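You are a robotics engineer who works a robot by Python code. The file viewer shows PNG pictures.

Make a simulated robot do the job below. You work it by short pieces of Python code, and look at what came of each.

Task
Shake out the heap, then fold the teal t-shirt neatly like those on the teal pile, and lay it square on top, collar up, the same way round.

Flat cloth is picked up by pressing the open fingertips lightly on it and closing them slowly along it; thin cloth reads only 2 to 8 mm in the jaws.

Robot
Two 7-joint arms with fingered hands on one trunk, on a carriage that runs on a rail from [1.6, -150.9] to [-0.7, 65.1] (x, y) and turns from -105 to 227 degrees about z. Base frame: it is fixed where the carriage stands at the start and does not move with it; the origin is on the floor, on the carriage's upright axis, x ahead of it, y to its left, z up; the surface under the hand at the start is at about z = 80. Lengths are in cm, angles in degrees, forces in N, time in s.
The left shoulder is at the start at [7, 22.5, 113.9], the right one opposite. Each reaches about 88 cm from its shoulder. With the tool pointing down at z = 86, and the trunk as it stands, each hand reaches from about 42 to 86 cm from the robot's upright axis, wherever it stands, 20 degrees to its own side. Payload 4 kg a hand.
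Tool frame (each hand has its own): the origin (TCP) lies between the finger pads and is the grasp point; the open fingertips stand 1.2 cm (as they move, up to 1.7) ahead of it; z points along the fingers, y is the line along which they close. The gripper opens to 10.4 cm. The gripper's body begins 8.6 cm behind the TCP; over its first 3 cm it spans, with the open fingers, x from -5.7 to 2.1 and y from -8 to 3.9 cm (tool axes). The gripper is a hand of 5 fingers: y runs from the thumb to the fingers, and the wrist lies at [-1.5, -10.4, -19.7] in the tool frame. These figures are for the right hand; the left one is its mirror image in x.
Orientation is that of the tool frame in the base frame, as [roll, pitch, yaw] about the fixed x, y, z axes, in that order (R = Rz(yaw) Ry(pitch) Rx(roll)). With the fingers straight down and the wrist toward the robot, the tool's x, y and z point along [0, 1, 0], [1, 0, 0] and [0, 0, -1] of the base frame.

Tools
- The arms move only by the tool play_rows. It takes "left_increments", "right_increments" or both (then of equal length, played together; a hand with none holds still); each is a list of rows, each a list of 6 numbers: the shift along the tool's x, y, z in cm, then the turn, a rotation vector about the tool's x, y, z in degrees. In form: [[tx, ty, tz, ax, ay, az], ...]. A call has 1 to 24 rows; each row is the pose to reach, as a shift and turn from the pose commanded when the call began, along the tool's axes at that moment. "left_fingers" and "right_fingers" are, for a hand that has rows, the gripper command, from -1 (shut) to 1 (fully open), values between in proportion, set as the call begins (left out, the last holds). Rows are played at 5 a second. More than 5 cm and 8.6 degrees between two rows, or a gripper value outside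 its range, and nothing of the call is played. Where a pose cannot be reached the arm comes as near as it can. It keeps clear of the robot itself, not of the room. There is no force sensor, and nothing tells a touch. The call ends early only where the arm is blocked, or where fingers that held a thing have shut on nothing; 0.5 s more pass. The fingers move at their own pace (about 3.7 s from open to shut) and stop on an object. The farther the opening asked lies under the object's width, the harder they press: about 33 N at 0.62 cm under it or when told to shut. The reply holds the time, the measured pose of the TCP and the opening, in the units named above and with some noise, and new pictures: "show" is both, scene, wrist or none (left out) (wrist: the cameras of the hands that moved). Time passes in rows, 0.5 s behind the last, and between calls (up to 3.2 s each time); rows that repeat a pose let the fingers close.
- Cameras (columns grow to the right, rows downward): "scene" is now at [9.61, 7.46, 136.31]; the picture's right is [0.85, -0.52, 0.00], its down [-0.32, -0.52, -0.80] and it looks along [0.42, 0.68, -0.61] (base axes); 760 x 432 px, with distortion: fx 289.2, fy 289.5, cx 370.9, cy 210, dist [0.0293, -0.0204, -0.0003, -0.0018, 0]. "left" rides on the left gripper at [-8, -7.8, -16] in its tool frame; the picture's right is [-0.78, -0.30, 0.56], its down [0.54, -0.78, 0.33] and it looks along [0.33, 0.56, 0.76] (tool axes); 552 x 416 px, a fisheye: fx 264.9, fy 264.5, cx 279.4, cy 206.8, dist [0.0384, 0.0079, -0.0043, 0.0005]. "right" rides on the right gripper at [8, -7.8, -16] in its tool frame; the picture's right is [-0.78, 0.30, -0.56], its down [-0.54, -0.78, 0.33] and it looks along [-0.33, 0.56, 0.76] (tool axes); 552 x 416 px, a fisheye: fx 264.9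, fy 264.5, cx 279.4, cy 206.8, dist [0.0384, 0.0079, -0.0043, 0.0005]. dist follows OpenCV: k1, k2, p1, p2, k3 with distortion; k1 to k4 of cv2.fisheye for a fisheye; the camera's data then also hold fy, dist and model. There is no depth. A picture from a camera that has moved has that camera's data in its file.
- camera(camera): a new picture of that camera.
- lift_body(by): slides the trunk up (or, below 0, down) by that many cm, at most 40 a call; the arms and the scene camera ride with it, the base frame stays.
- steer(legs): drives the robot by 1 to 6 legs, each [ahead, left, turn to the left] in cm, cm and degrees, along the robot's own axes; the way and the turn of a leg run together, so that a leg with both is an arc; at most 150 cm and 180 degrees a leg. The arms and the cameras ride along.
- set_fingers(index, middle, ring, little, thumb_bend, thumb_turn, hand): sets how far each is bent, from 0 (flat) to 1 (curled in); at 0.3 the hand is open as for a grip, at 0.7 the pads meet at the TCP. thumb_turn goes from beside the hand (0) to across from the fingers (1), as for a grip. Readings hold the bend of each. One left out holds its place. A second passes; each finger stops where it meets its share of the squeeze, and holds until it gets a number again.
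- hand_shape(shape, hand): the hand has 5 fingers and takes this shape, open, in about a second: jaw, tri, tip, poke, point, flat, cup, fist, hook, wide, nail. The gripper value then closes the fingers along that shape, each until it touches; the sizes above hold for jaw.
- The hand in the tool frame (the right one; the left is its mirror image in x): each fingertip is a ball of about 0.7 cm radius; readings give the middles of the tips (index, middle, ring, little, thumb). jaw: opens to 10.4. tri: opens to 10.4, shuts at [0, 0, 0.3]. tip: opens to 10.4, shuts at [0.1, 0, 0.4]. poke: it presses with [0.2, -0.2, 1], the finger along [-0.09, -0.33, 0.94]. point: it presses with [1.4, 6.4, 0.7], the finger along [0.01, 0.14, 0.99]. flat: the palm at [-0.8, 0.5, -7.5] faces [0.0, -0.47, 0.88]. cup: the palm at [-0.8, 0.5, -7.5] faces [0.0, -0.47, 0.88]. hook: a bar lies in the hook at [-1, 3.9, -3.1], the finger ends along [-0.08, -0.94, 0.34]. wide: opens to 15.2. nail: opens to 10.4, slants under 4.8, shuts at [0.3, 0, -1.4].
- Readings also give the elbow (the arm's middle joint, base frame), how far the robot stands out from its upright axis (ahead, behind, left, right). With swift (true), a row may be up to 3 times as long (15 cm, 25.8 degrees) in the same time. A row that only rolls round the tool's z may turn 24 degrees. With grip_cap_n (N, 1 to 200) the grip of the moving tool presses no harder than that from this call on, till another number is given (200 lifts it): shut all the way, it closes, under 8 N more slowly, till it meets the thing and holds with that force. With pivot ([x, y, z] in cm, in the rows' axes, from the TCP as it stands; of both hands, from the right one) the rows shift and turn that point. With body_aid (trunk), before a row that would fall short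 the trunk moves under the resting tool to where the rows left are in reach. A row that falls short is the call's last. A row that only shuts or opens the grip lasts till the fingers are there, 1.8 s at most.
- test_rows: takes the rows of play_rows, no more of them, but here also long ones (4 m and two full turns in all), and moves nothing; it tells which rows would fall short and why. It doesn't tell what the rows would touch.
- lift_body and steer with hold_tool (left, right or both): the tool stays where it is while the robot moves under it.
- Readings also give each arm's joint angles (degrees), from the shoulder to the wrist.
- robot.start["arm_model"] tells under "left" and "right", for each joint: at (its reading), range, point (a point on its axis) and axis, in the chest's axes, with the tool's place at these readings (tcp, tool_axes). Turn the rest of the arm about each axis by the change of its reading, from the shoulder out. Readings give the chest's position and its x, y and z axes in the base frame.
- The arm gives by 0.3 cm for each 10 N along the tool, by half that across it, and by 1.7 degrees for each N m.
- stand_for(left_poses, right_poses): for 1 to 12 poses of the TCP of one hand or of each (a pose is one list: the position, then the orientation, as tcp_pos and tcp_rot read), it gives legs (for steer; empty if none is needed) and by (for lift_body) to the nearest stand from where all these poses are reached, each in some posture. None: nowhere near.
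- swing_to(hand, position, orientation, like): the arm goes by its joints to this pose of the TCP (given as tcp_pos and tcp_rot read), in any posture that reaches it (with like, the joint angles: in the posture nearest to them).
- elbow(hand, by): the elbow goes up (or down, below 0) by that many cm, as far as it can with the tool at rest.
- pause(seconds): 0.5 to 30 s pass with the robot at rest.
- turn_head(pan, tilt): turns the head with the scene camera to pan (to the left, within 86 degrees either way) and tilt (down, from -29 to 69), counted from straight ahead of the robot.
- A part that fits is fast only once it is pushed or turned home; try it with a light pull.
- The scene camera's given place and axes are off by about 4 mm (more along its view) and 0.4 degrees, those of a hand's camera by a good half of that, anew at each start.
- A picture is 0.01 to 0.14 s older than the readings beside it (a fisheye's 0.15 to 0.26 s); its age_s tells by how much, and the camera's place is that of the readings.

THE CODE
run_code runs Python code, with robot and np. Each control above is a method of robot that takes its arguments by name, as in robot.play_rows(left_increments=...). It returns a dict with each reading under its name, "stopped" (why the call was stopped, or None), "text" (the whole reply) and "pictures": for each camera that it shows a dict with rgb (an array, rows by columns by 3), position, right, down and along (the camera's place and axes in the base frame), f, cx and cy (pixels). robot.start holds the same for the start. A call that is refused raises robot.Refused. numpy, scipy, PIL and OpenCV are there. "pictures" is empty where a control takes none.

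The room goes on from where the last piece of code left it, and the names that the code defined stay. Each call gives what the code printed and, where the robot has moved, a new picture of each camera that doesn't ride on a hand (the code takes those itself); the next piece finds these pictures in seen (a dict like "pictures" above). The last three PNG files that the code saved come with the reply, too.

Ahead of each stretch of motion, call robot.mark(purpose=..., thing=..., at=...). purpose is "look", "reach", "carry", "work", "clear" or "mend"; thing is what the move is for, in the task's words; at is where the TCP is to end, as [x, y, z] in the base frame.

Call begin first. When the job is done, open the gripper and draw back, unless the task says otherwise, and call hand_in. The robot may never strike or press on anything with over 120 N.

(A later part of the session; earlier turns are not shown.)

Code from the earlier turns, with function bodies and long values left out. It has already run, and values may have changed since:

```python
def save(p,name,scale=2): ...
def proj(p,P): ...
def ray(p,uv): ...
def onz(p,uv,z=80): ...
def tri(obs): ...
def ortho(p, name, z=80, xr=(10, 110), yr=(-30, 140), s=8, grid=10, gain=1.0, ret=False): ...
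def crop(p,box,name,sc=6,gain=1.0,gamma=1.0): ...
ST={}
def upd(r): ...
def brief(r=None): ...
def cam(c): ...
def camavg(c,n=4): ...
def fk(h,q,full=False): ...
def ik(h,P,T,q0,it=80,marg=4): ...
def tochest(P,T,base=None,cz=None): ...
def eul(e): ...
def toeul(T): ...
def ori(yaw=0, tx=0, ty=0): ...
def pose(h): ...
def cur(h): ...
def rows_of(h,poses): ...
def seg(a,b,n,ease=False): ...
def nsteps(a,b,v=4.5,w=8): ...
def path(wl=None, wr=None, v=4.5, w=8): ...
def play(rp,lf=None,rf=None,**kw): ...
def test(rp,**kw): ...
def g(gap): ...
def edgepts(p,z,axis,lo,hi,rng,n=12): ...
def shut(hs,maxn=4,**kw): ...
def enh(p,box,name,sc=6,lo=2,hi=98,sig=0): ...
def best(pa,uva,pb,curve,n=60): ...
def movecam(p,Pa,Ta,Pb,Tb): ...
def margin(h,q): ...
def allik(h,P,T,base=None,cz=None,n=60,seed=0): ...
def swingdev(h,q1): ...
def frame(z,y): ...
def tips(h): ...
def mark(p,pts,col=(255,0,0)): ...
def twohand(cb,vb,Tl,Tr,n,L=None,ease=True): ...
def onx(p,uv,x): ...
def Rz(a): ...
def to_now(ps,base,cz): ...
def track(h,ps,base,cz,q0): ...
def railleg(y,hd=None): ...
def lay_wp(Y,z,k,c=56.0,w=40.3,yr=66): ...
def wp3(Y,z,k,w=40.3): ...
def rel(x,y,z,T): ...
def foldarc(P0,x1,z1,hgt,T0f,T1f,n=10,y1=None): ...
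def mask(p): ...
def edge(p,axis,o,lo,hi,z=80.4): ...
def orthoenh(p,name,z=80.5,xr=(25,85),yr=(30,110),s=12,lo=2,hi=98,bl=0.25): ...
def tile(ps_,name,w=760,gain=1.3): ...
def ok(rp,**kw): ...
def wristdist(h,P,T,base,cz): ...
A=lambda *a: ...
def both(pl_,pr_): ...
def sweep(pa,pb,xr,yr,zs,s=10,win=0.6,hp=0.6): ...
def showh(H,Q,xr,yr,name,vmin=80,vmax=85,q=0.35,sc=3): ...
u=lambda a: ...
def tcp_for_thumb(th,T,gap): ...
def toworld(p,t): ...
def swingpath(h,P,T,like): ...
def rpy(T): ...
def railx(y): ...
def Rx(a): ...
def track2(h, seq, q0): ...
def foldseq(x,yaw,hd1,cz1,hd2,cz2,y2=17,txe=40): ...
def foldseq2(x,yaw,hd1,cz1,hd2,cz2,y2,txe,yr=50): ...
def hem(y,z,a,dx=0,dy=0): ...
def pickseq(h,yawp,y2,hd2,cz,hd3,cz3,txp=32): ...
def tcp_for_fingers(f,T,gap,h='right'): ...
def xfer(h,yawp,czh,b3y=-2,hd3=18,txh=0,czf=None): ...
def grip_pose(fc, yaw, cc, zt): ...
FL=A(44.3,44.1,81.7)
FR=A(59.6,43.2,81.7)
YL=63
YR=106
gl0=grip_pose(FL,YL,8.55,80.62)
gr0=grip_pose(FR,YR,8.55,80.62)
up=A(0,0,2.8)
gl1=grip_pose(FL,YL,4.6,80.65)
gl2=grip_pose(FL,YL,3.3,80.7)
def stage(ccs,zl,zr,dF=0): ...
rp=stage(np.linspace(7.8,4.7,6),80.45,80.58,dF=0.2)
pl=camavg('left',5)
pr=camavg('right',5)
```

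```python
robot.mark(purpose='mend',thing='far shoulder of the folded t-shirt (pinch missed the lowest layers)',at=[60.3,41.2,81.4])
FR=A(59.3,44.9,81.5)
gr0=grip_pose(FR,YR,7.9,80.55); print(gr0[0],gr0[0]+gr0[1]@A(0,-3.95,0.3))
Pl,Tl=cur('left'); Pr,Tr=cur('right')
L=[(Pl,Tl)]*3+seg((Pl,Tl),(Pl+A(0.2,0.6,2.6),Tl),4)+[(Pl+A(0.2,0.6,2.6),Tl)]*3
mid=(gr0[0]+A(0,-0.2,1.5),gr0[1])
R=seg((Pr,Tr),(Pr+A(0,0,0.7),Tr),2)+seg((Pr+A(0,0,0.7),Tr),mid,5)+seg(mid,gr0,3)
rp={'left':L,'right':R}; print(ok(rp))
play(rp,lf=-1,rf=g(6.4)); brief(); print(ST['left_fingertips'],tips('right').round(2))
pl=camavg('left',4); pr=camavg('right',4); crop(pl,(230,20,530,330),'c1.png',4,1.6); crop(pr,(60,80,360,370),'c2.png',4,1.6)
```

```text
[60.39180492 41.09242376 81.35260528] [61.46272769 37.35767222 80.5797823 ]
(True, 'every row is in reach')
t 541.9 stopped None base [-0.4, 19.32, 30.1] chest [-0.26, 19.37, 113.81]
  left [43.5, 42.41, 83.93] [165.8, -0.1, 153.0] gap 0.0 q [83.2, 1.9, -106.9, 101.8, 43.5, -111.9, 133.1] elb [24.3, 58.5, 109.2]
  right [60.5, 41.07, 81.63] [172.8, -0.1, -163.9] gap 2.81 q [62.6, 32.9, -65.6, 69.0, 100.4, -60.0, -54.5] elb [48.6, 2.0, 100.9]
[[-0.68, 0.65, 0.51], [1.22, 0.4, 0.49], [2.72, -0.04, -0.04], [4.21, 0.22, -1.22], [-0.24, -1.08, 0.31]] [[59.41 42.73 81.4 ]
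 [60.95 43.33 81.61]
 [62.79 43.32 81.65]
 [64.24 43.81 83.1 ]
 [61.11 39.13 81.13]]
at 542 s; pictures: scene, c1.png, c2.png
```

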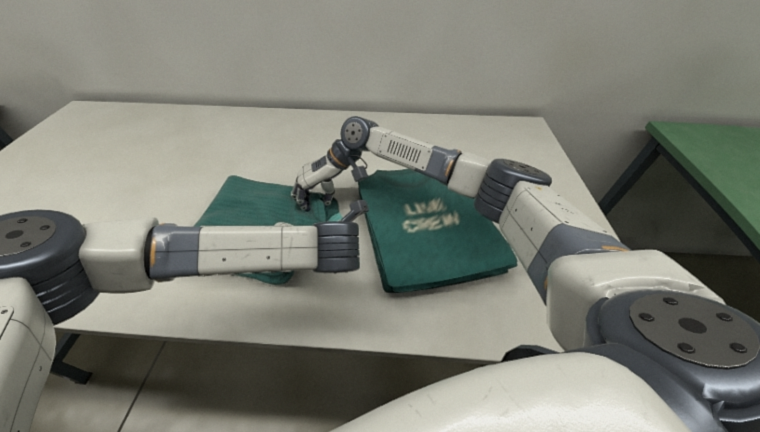

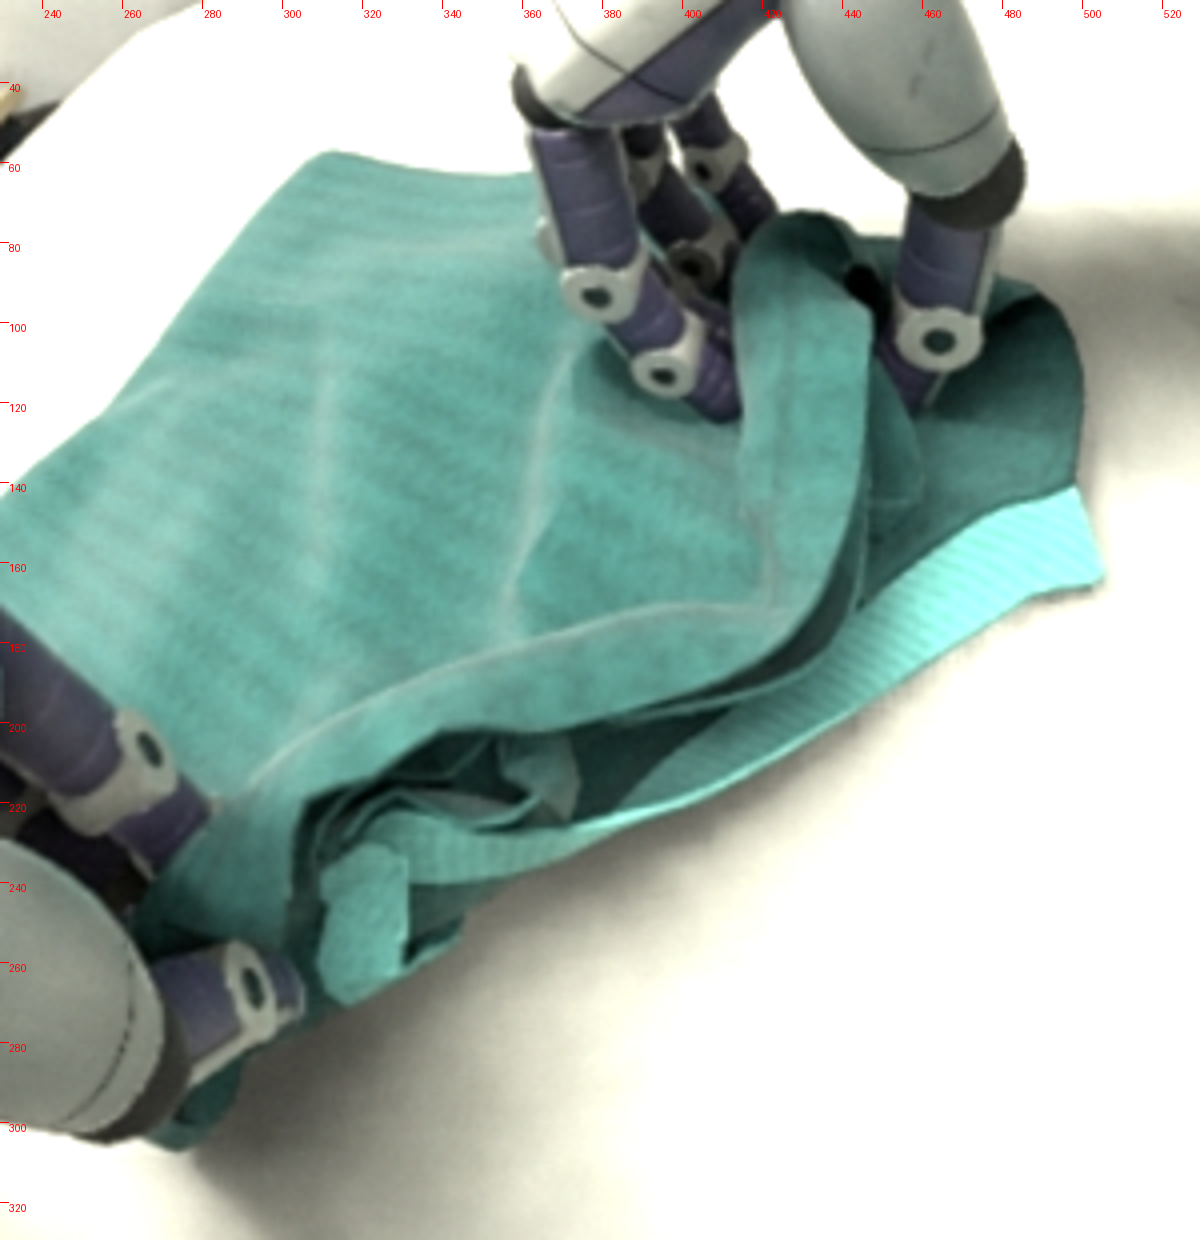

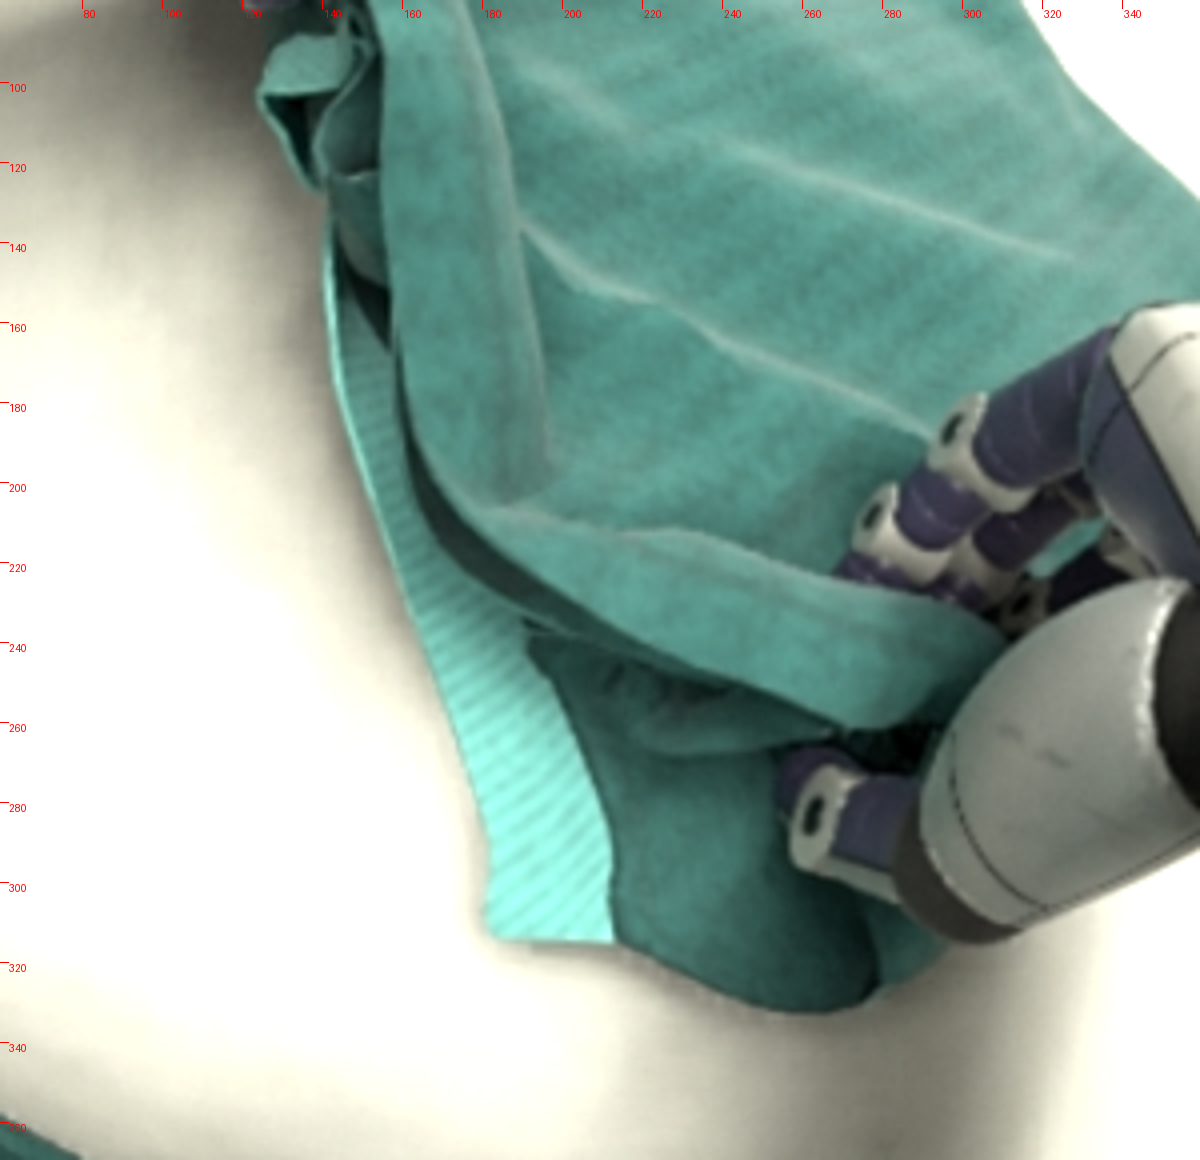

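```python
ps=camavg('scene',3); pl=camavg('left',3); pr=camavg('right',3)
crop(ps,(0,0,760,432),'s.png',2,1.0)
crop(pl,(0,0,552,416),'l.png',2,1.3)
crop(pr,(0,0,552,416),'r.png',2,1.3)
brief()
print(tips('right')); print(tips('left'))
```

```text
t 541.9 stopped None base [-0.4, 19.32, 30.1] chest [-0.26, 19.37, 113.81]
  left [43.5, 42.41, 83.93] [165.8, -0.1, 153.0] gap 0.0 q [83.2, 1.9, -106.9, 101.8, 43.5, -111.9, 133.1] elb [24.3, 58.5, 109.2]
  right [60.5, 41.07, 81.63] [172.8, -0.1, -163.9] gap 2.81 q [62.6, 32.9, -65.6, 69.0, 100.4, -60.0, -54.5] elb [48.6, 2.0, 100.9]
[[59.40742569 42.72629317 81.39660267]
 [60.95050776 43.33146166 81.61470547]
 [62.7853266  43.32137644 81.64692516]
 [64.23903239 43.81127335 83.10423106]
 [61.11112696 39.12986201 81.13111284]]
[[44.44823723 42.77448168 83.59384636]
 [42.6430051  43.4167786  83.55522461]
 [41.05445154 43.60153522 83.96371277]
 [39.71174959 44.24369327 85.1740369 ]
 [43.27215724 41.43636264 83.36412195]]
at 542 s; pictures: s.png, l.png, r.png
```

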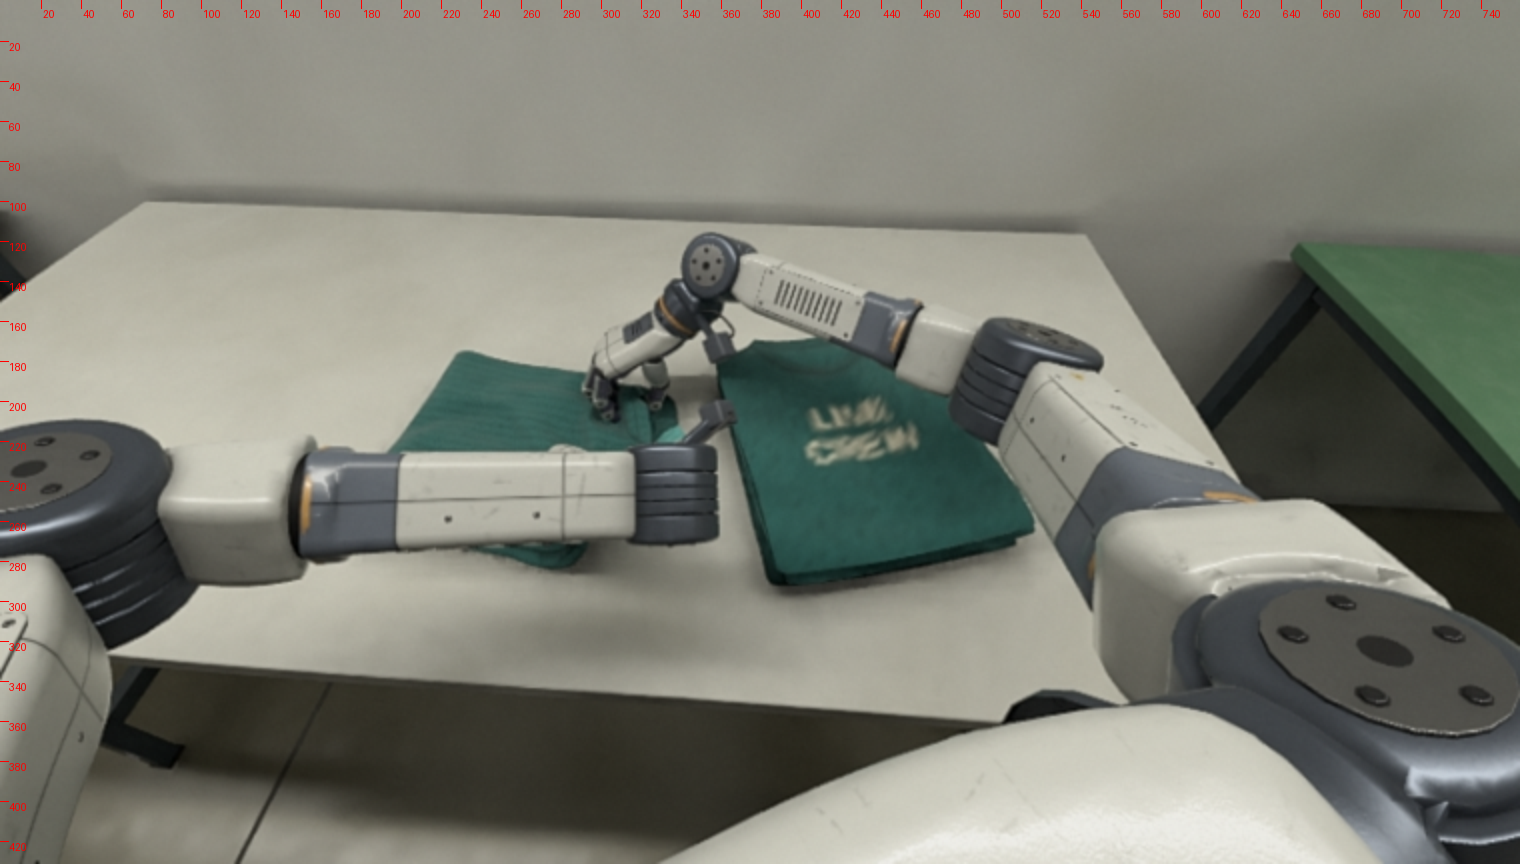

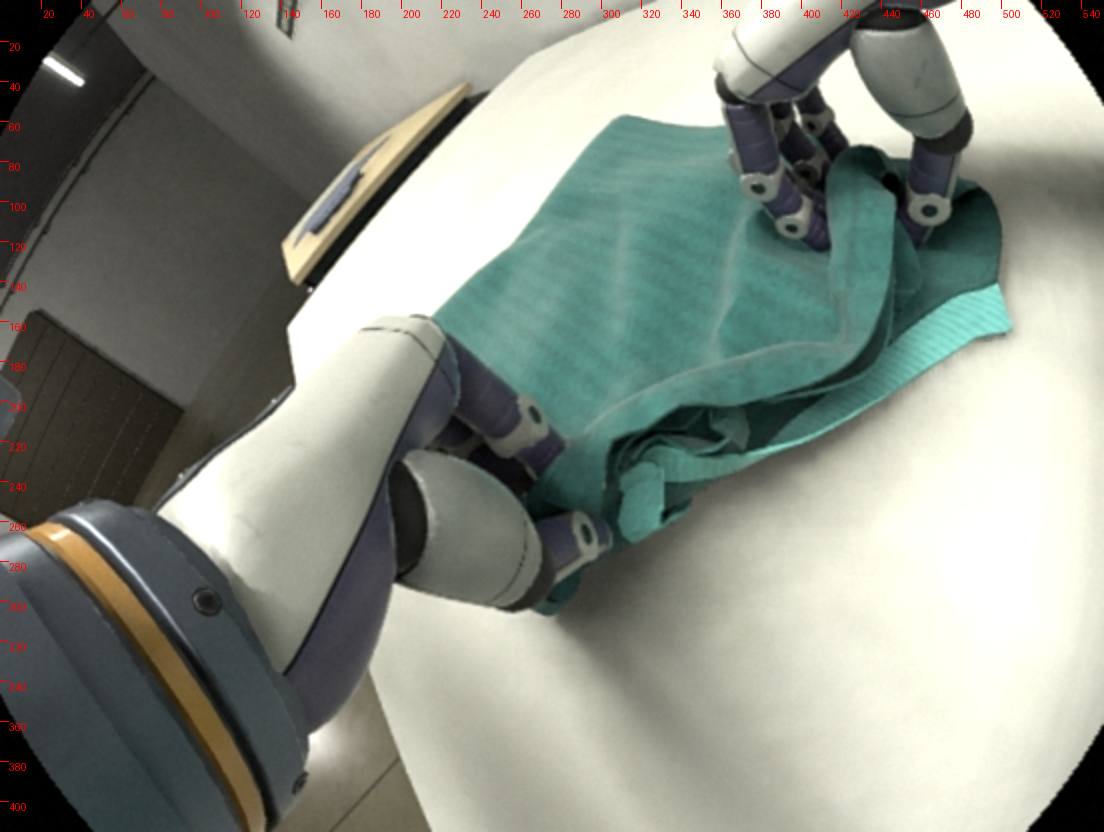

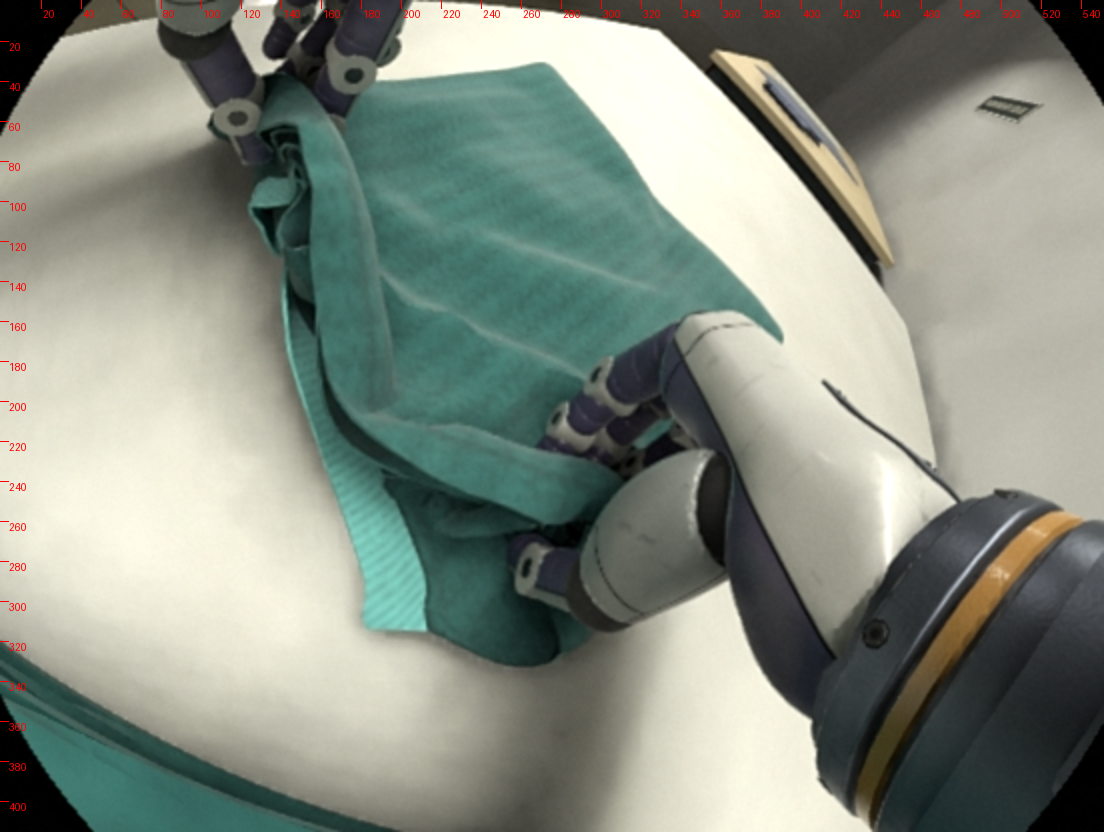

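```python
crop(pl,(390,50,530,190),'l.png',8,1.5)
crop(pr,(160,210,330,350),'r.png',7,1.5)
crop(ps,(280,160,380,240),'s.png',11,1.5)
print(pl['position'],pr['position'],ps['position'])
import dis
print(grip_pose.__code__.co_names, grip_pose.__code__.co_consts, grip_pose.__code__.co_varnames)
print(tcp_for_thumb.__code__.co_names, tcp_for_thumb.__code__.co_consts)
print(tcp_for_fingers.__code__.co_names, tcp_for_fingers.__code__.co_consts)
```

```text
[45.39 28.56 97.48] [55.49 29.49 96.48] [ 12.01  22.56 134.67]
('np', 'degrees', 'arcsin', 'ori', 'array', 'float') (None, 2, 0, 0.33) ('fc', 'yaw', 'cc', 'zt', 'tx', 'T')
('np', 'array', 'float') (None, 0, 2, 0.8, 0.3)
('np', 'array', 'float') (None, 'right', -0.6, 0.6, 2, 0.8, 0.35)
at 542 s; pictures: l.png, r.png, s.png
```

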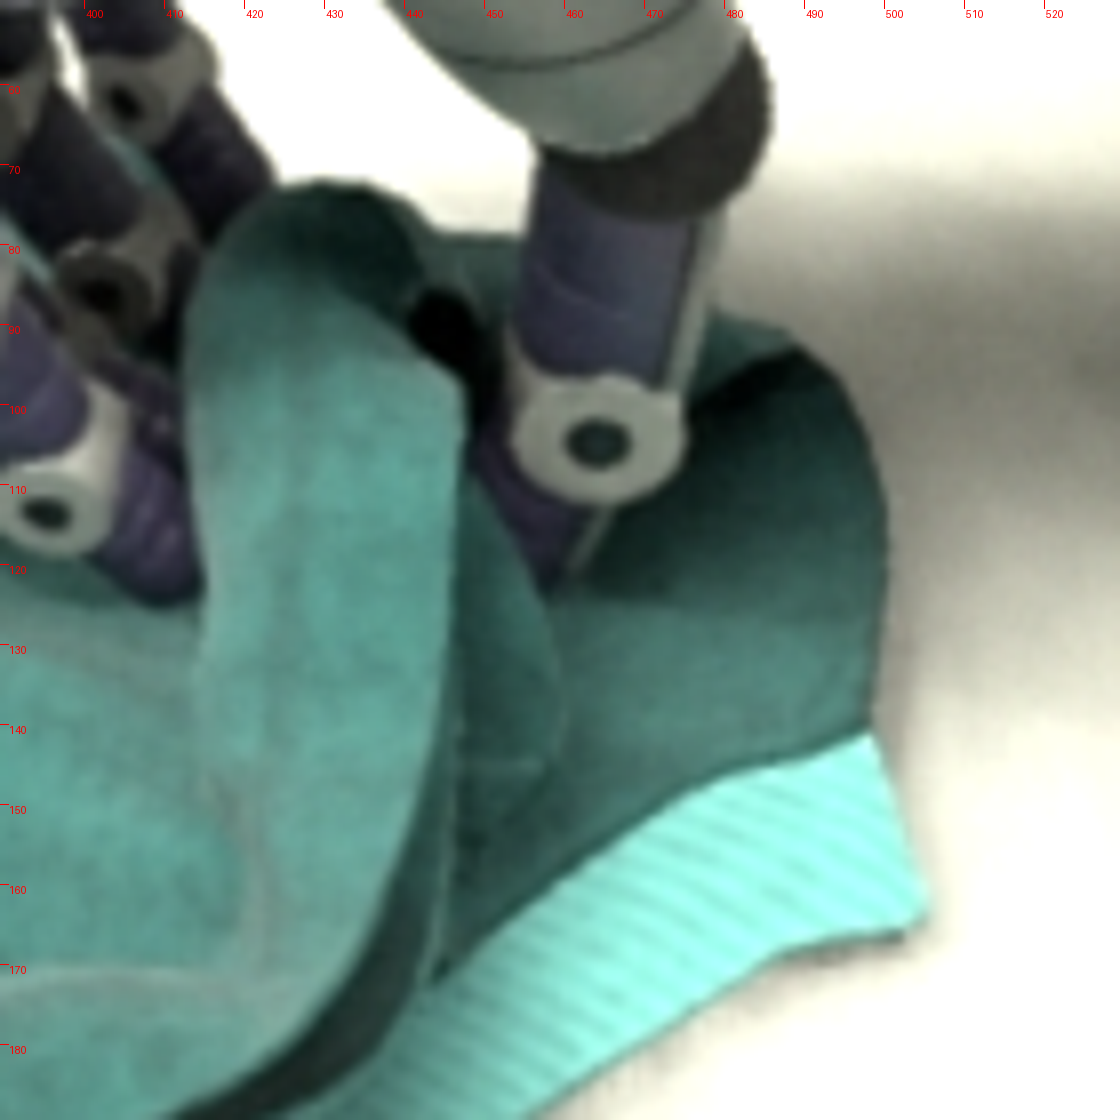

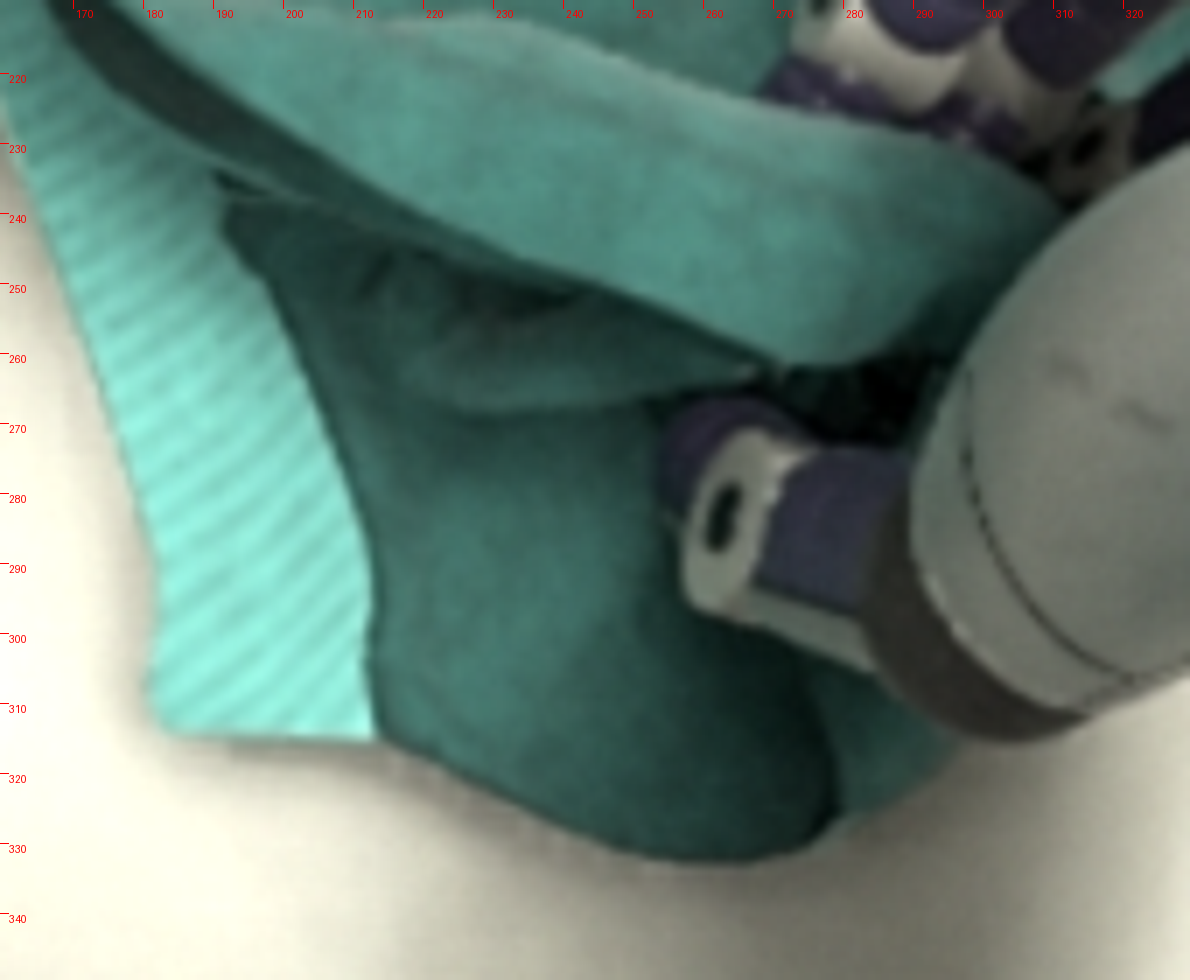

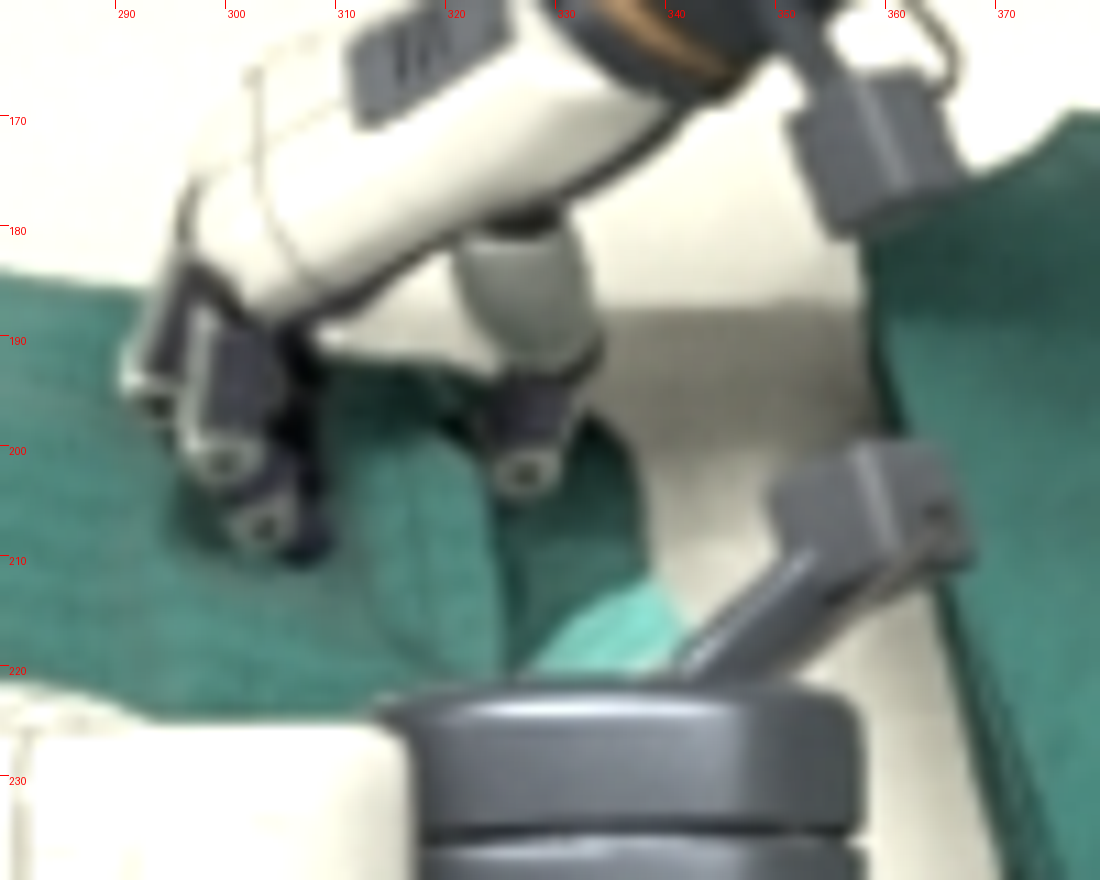

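```python
print(tri([(pl,(490,94)),(pr,(279,326))]))
print(tri([(pl,(490,94)),(pr,(279,326)),(ps,(333,197))]))
print('collar seam',tri([(pl,(498.5,141.5)),(pr,(213,315))]))
print('collar tip',tri([(pl,(505,165)),(pr,(181,312))]))
# edge curves: match via epipolar
eL=[(498.5,141.5),(499.5,130),(500.5,120),(500,112),(498,104),(494,97),(490,94)]
eR=[(213,315),(222,320),(232,325),(243,330),(253,332.5),(262,333),(270,332),(275,329.5),(279,326)]
eR=np.array(eR); t=np.linspace(0,len(eR)-1,200); eRi=np.c_[np.interp(t,np.arange(len(eR)),eR[:,0]),np.interp(t,np.arange(len(eR)),eR[:,1])]
for a in eL:
    best=[]
    for b in eRi:
        r=tri([(pl,a),(pr,tuple(b))])
        best.append(r)
    print(a,best[0] if False else '', end=' ')
    try:
        i=int(np.argmin([np.max(np.abs(x[1])) for x in best])); print(np.round(best[i][0],2),np.round(best[i][1],2),eRi[i].round(1))
    except Exception as e: print(e,best[0]); break
for uv in [(279,326),(290,320),(297,315)]:
    print(uv,onz(pr,uv,80.3),onz(pr,uv,81))
for uv in [(490,94),(485,90),(478,88),(457,79),(443,78)]:
    print(uv,onz(pl,uv,80.3),onz(pl,uv,81))
```

```text
(array([62.92563667, 36.26323259, 82.61971627]), array([0.16, 0.16]))
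(array([63.24815705, 36.60719847, 82.0017588 ]), array([0.34, 0.13, 0.31]))
collar seam (array([59.46843722, 34.57671805, 81.18353903]), array([0.16, 0.16]))
collar tip (array([57.93665423, 33.53570223, 80.67891186]), array([0.17, 0.17]))
(498.5, 141.5)  [59.47 34.58 81.18] [0.16 0.16] [213. 315.]
(499.5, 130)  [59.05 34.13 82.84] [0.04 0.04] [213. 315.]
(500.5, 120)  [59.36 34.07 83.47] [0. 0.] [221.  319.4]
(500, 112)  [60.81 34.61 82.81] [0. 0.] [240.5 328.9]
(498, 104)  [61.81 35.09 82.65] [0. 0.] [255.7 332.7]
(494, 97)  [62.53 35.64 82.65] [0. 0.] [268.6 332.2]
(490, 94)  [62.83 36.08 82.63] [0. 0.] [275.1 329.4]
(279, 326) [64.21258188 37.60126093 80.3       ] [63.8352143  37.25034111 81.        ]
(290, 320) [64.80033092 38.59167629 80.3       ] [64.39753539 38.19790785 81.        ]
(297, 315) [65.15373034 39.33849267 80.3       ] [64.73564559 38.9124145  81.        ]
(490, 94) [65.56972491 37.26283864 80.3       ] [64.74750096 36.90824102 81.        ]
(485, 90) [66.03785883 37.91461108 80.3       ] [65.19656074 37.53345696 81.        ]
(478, 88) [66.19631422 38.69027875 80.3       ] [65.34855986 38.27752001 81.        ]
(457, 79) [67.26079618 41.37696367 80.3       ] [66.36966944 40.85473582 81.        ]
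(443, 78) [67.2416271  43.02454573 80.3       ] [66.35128141 42.43518706 81.        ]
at 542 s; pictures: none, as the robot has not moved
```

```python
ortho(pr,'l.png',z=81.5,xr=(32,75),yr=(28,78),s=18,grid=5,gain=1.2)
ortho(pl,'r.png',z=81.5,xr=(32,75),yr=(28,78),s=18,grid=5,gain=1.2)
crop(pr,(80,0,220,140),'s.png',8,1.6)
print('far fold corner',tri([(pl,(312,58)),(pr,(391,168))]))
print(onz(pr,(272,33),81),onz(pr,(391,168),81),onz(pl,(312,58),81))
```

```text
far fold corner (array([66.41394364, 61.79623721, 84.76700179]), array([0.09, 0.09]))
[38.43770362 74.73480809 81.        ] [70.04009678 72.52822806 81.        ] [72.45704823 71.3289808  81.        ]
at 542 s; pictures: l.png, r.png, s.png
```

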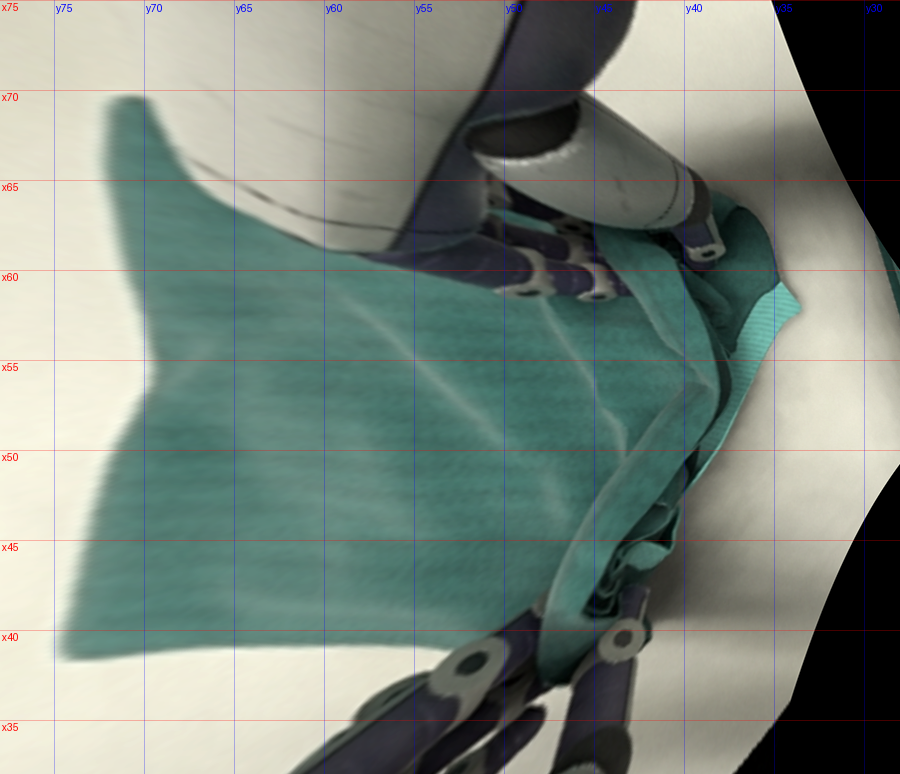

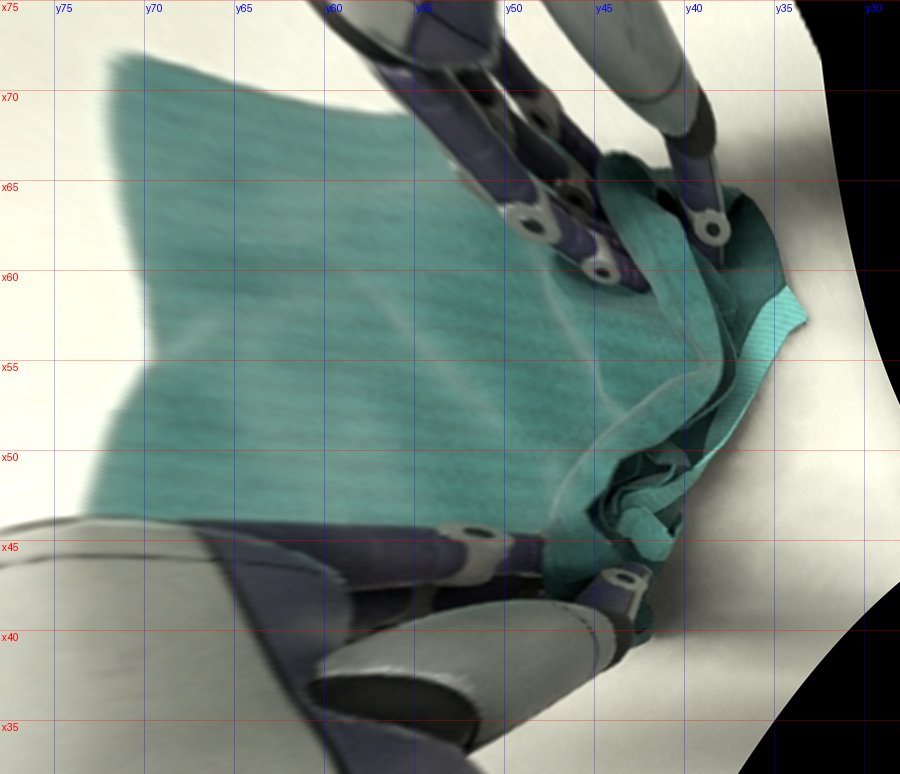

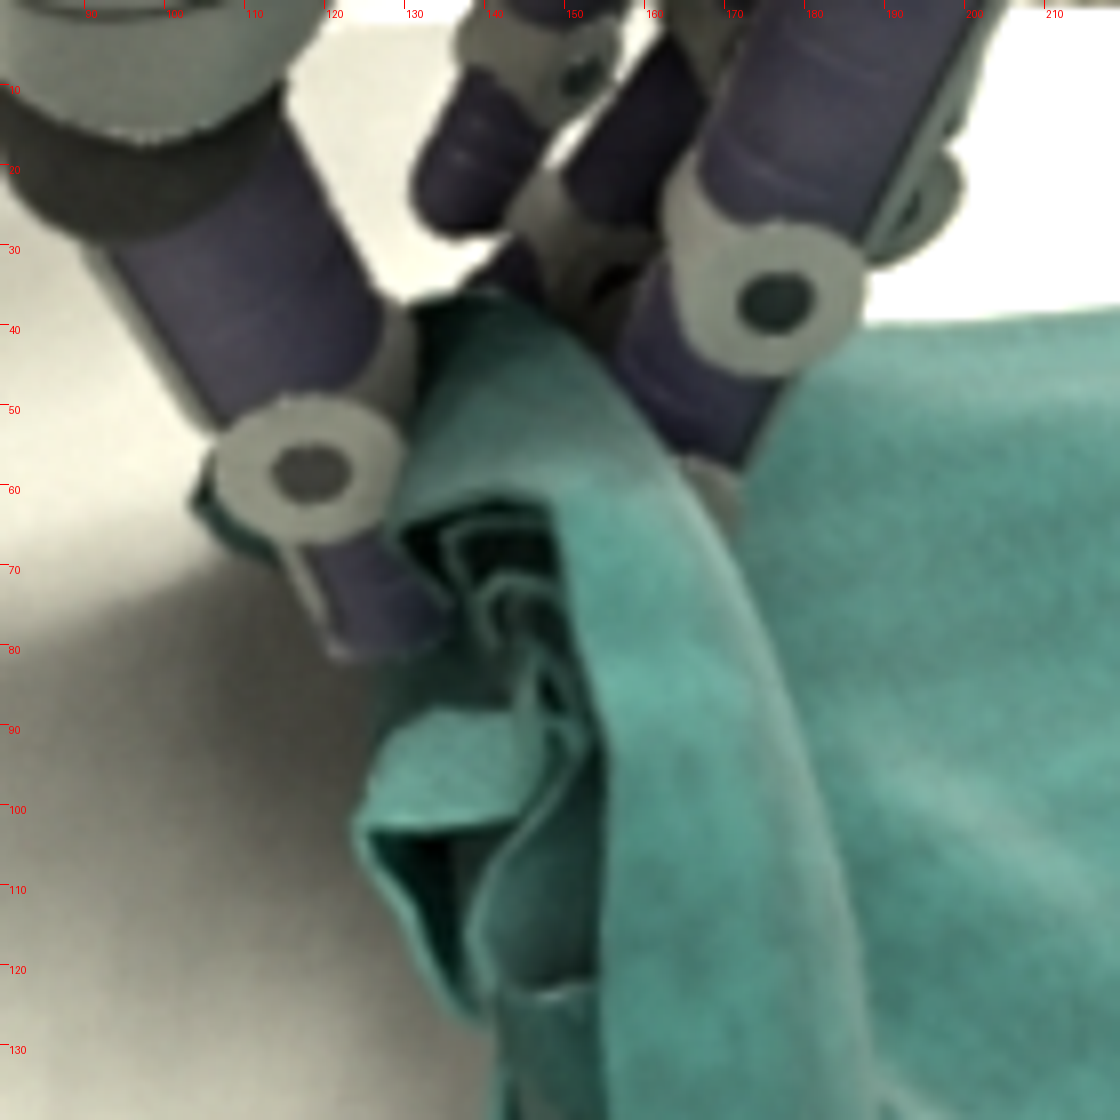

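```python
robot.mark(purpose='mend',thing='teal t-shirt, far shoulder',at=[61.3,38.5,85.0])
P0,T0=cur('right'); print(P0, pose('right')[0])
import inspect
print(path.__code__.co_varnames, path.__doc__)
T=ori(106,4)
P1=np.array([60.6,40.9,84.9])
rp=path(None,[(P1,T)],v=1.7)
print(type(rp), rp if not isinstance(rp,dict) else {k:np.round(v,2) for k,v in rp.items()})
```

```text
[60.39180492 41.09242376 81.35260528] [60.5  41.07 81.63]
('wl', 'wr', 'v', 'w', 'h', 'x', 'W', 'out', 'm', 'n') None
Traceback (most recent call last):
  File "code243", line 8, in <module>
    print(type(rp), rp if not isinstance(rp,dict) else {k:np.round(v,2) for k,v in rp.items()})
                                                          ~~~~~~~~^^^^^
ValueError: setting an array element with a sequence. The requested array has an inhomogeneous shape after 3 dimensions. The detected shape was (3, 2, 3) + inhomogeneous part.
at 542 s; pictures: none, as the robot has not moved
```

```python
print(rp.keys()); 
for k,v in rp.items(): print(k,v)
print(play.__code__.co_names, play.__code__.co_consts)
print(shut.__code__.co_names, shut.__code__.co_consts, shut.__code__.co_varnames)
print(g(2.8),g(8.5))
```

```text
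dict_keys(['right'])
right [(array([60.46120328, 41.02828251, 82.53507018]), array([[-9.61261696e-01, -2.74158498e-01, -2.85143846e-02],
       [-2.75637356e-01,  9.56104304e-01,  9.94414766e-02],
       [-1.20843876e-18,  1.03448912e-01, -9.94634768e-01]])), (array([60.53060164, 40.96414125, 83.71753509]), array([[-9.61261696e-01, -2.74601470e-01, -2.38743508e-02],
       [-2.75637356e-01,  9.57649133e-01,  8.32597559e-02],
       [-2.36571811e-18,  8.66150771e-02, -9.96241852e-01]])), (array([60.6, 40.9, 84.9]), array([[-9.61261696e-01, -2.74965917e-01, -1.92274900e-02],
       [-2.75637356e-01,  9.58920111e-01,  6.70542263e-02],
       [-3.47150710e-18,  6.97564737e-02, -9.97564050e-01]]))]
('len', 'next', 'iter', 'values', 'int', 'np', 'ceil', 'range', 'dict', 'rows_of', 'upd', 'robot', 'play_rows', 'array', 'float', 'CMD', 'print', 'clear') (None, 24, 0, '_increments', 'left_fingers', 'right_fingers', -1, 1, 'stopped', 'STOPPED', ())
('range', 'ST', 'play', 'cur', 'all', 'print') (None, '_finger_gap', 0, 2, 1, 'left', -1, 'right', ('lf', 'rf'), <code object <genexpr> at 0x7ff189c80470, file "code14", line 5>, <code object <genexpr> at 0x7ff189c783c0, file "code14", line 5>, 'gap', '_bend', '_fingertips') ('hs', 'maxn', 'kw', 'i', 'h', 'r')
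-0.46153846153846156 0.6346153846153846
at 542 s; pictures: none, as the robot has not moved
```

```python
robot.mark(purpose='mend',thing='teal t-shirt, far shoulder',at=[61.3,38.5,85.0])
T=ori(106,4)
play(path(None,[(np.array([60.6,40.9,84.7]),T)],v=1.7),rf=g(3.6))
play(path(None,[(np.array([61.2,38.6,85.0]),T)],v=0.6),rf=g(8.5))
brief(); print(tips('right'))
ps=camavg('scene',2); pl=camavg('left',3); pr=camavg('right',3)
crop(pl,(330,20,552,220),'l.png',5,1.4)
crop(pr,(120,130,380,350),'r.png',4.5,1.4)
crop(ps,(270,150,390,240),'s.png',9,1.5)
```

```text
t 544.1 stopped None base [-0.4, 19.32, 30.1] chest [-0.2, 19.38, 113.82]
  left [43.54, 42.4, 83.91] [165.9, -0.1, 153.0] gap 0.0 q [83.2, 1.9, -106.9, 101.8, 43.5, -111.8, 133.1] elb [24.3, 58.5, 109.2]
  right [61.34, 38.55, 85.03] [175.8, -0.1, -163.8] gap 8.39 q [66.7, 36.6, -67.0, 72.6, 100.8, -64.0, -51.0] elb [49.4, 0.3, 103.3]
[[59.40158113 43.10700901 84.98099805]
 [60.92562312 43.63210559 84.99402025]
 [62.64590307 44.09328902 85.35918698]
 [64.02464733 44.0874236  86.71193598]
 [62.71120501 33.75467248 84.40307835]]
at 544 s; pictures: scene, l.png, r.png, s.png
```

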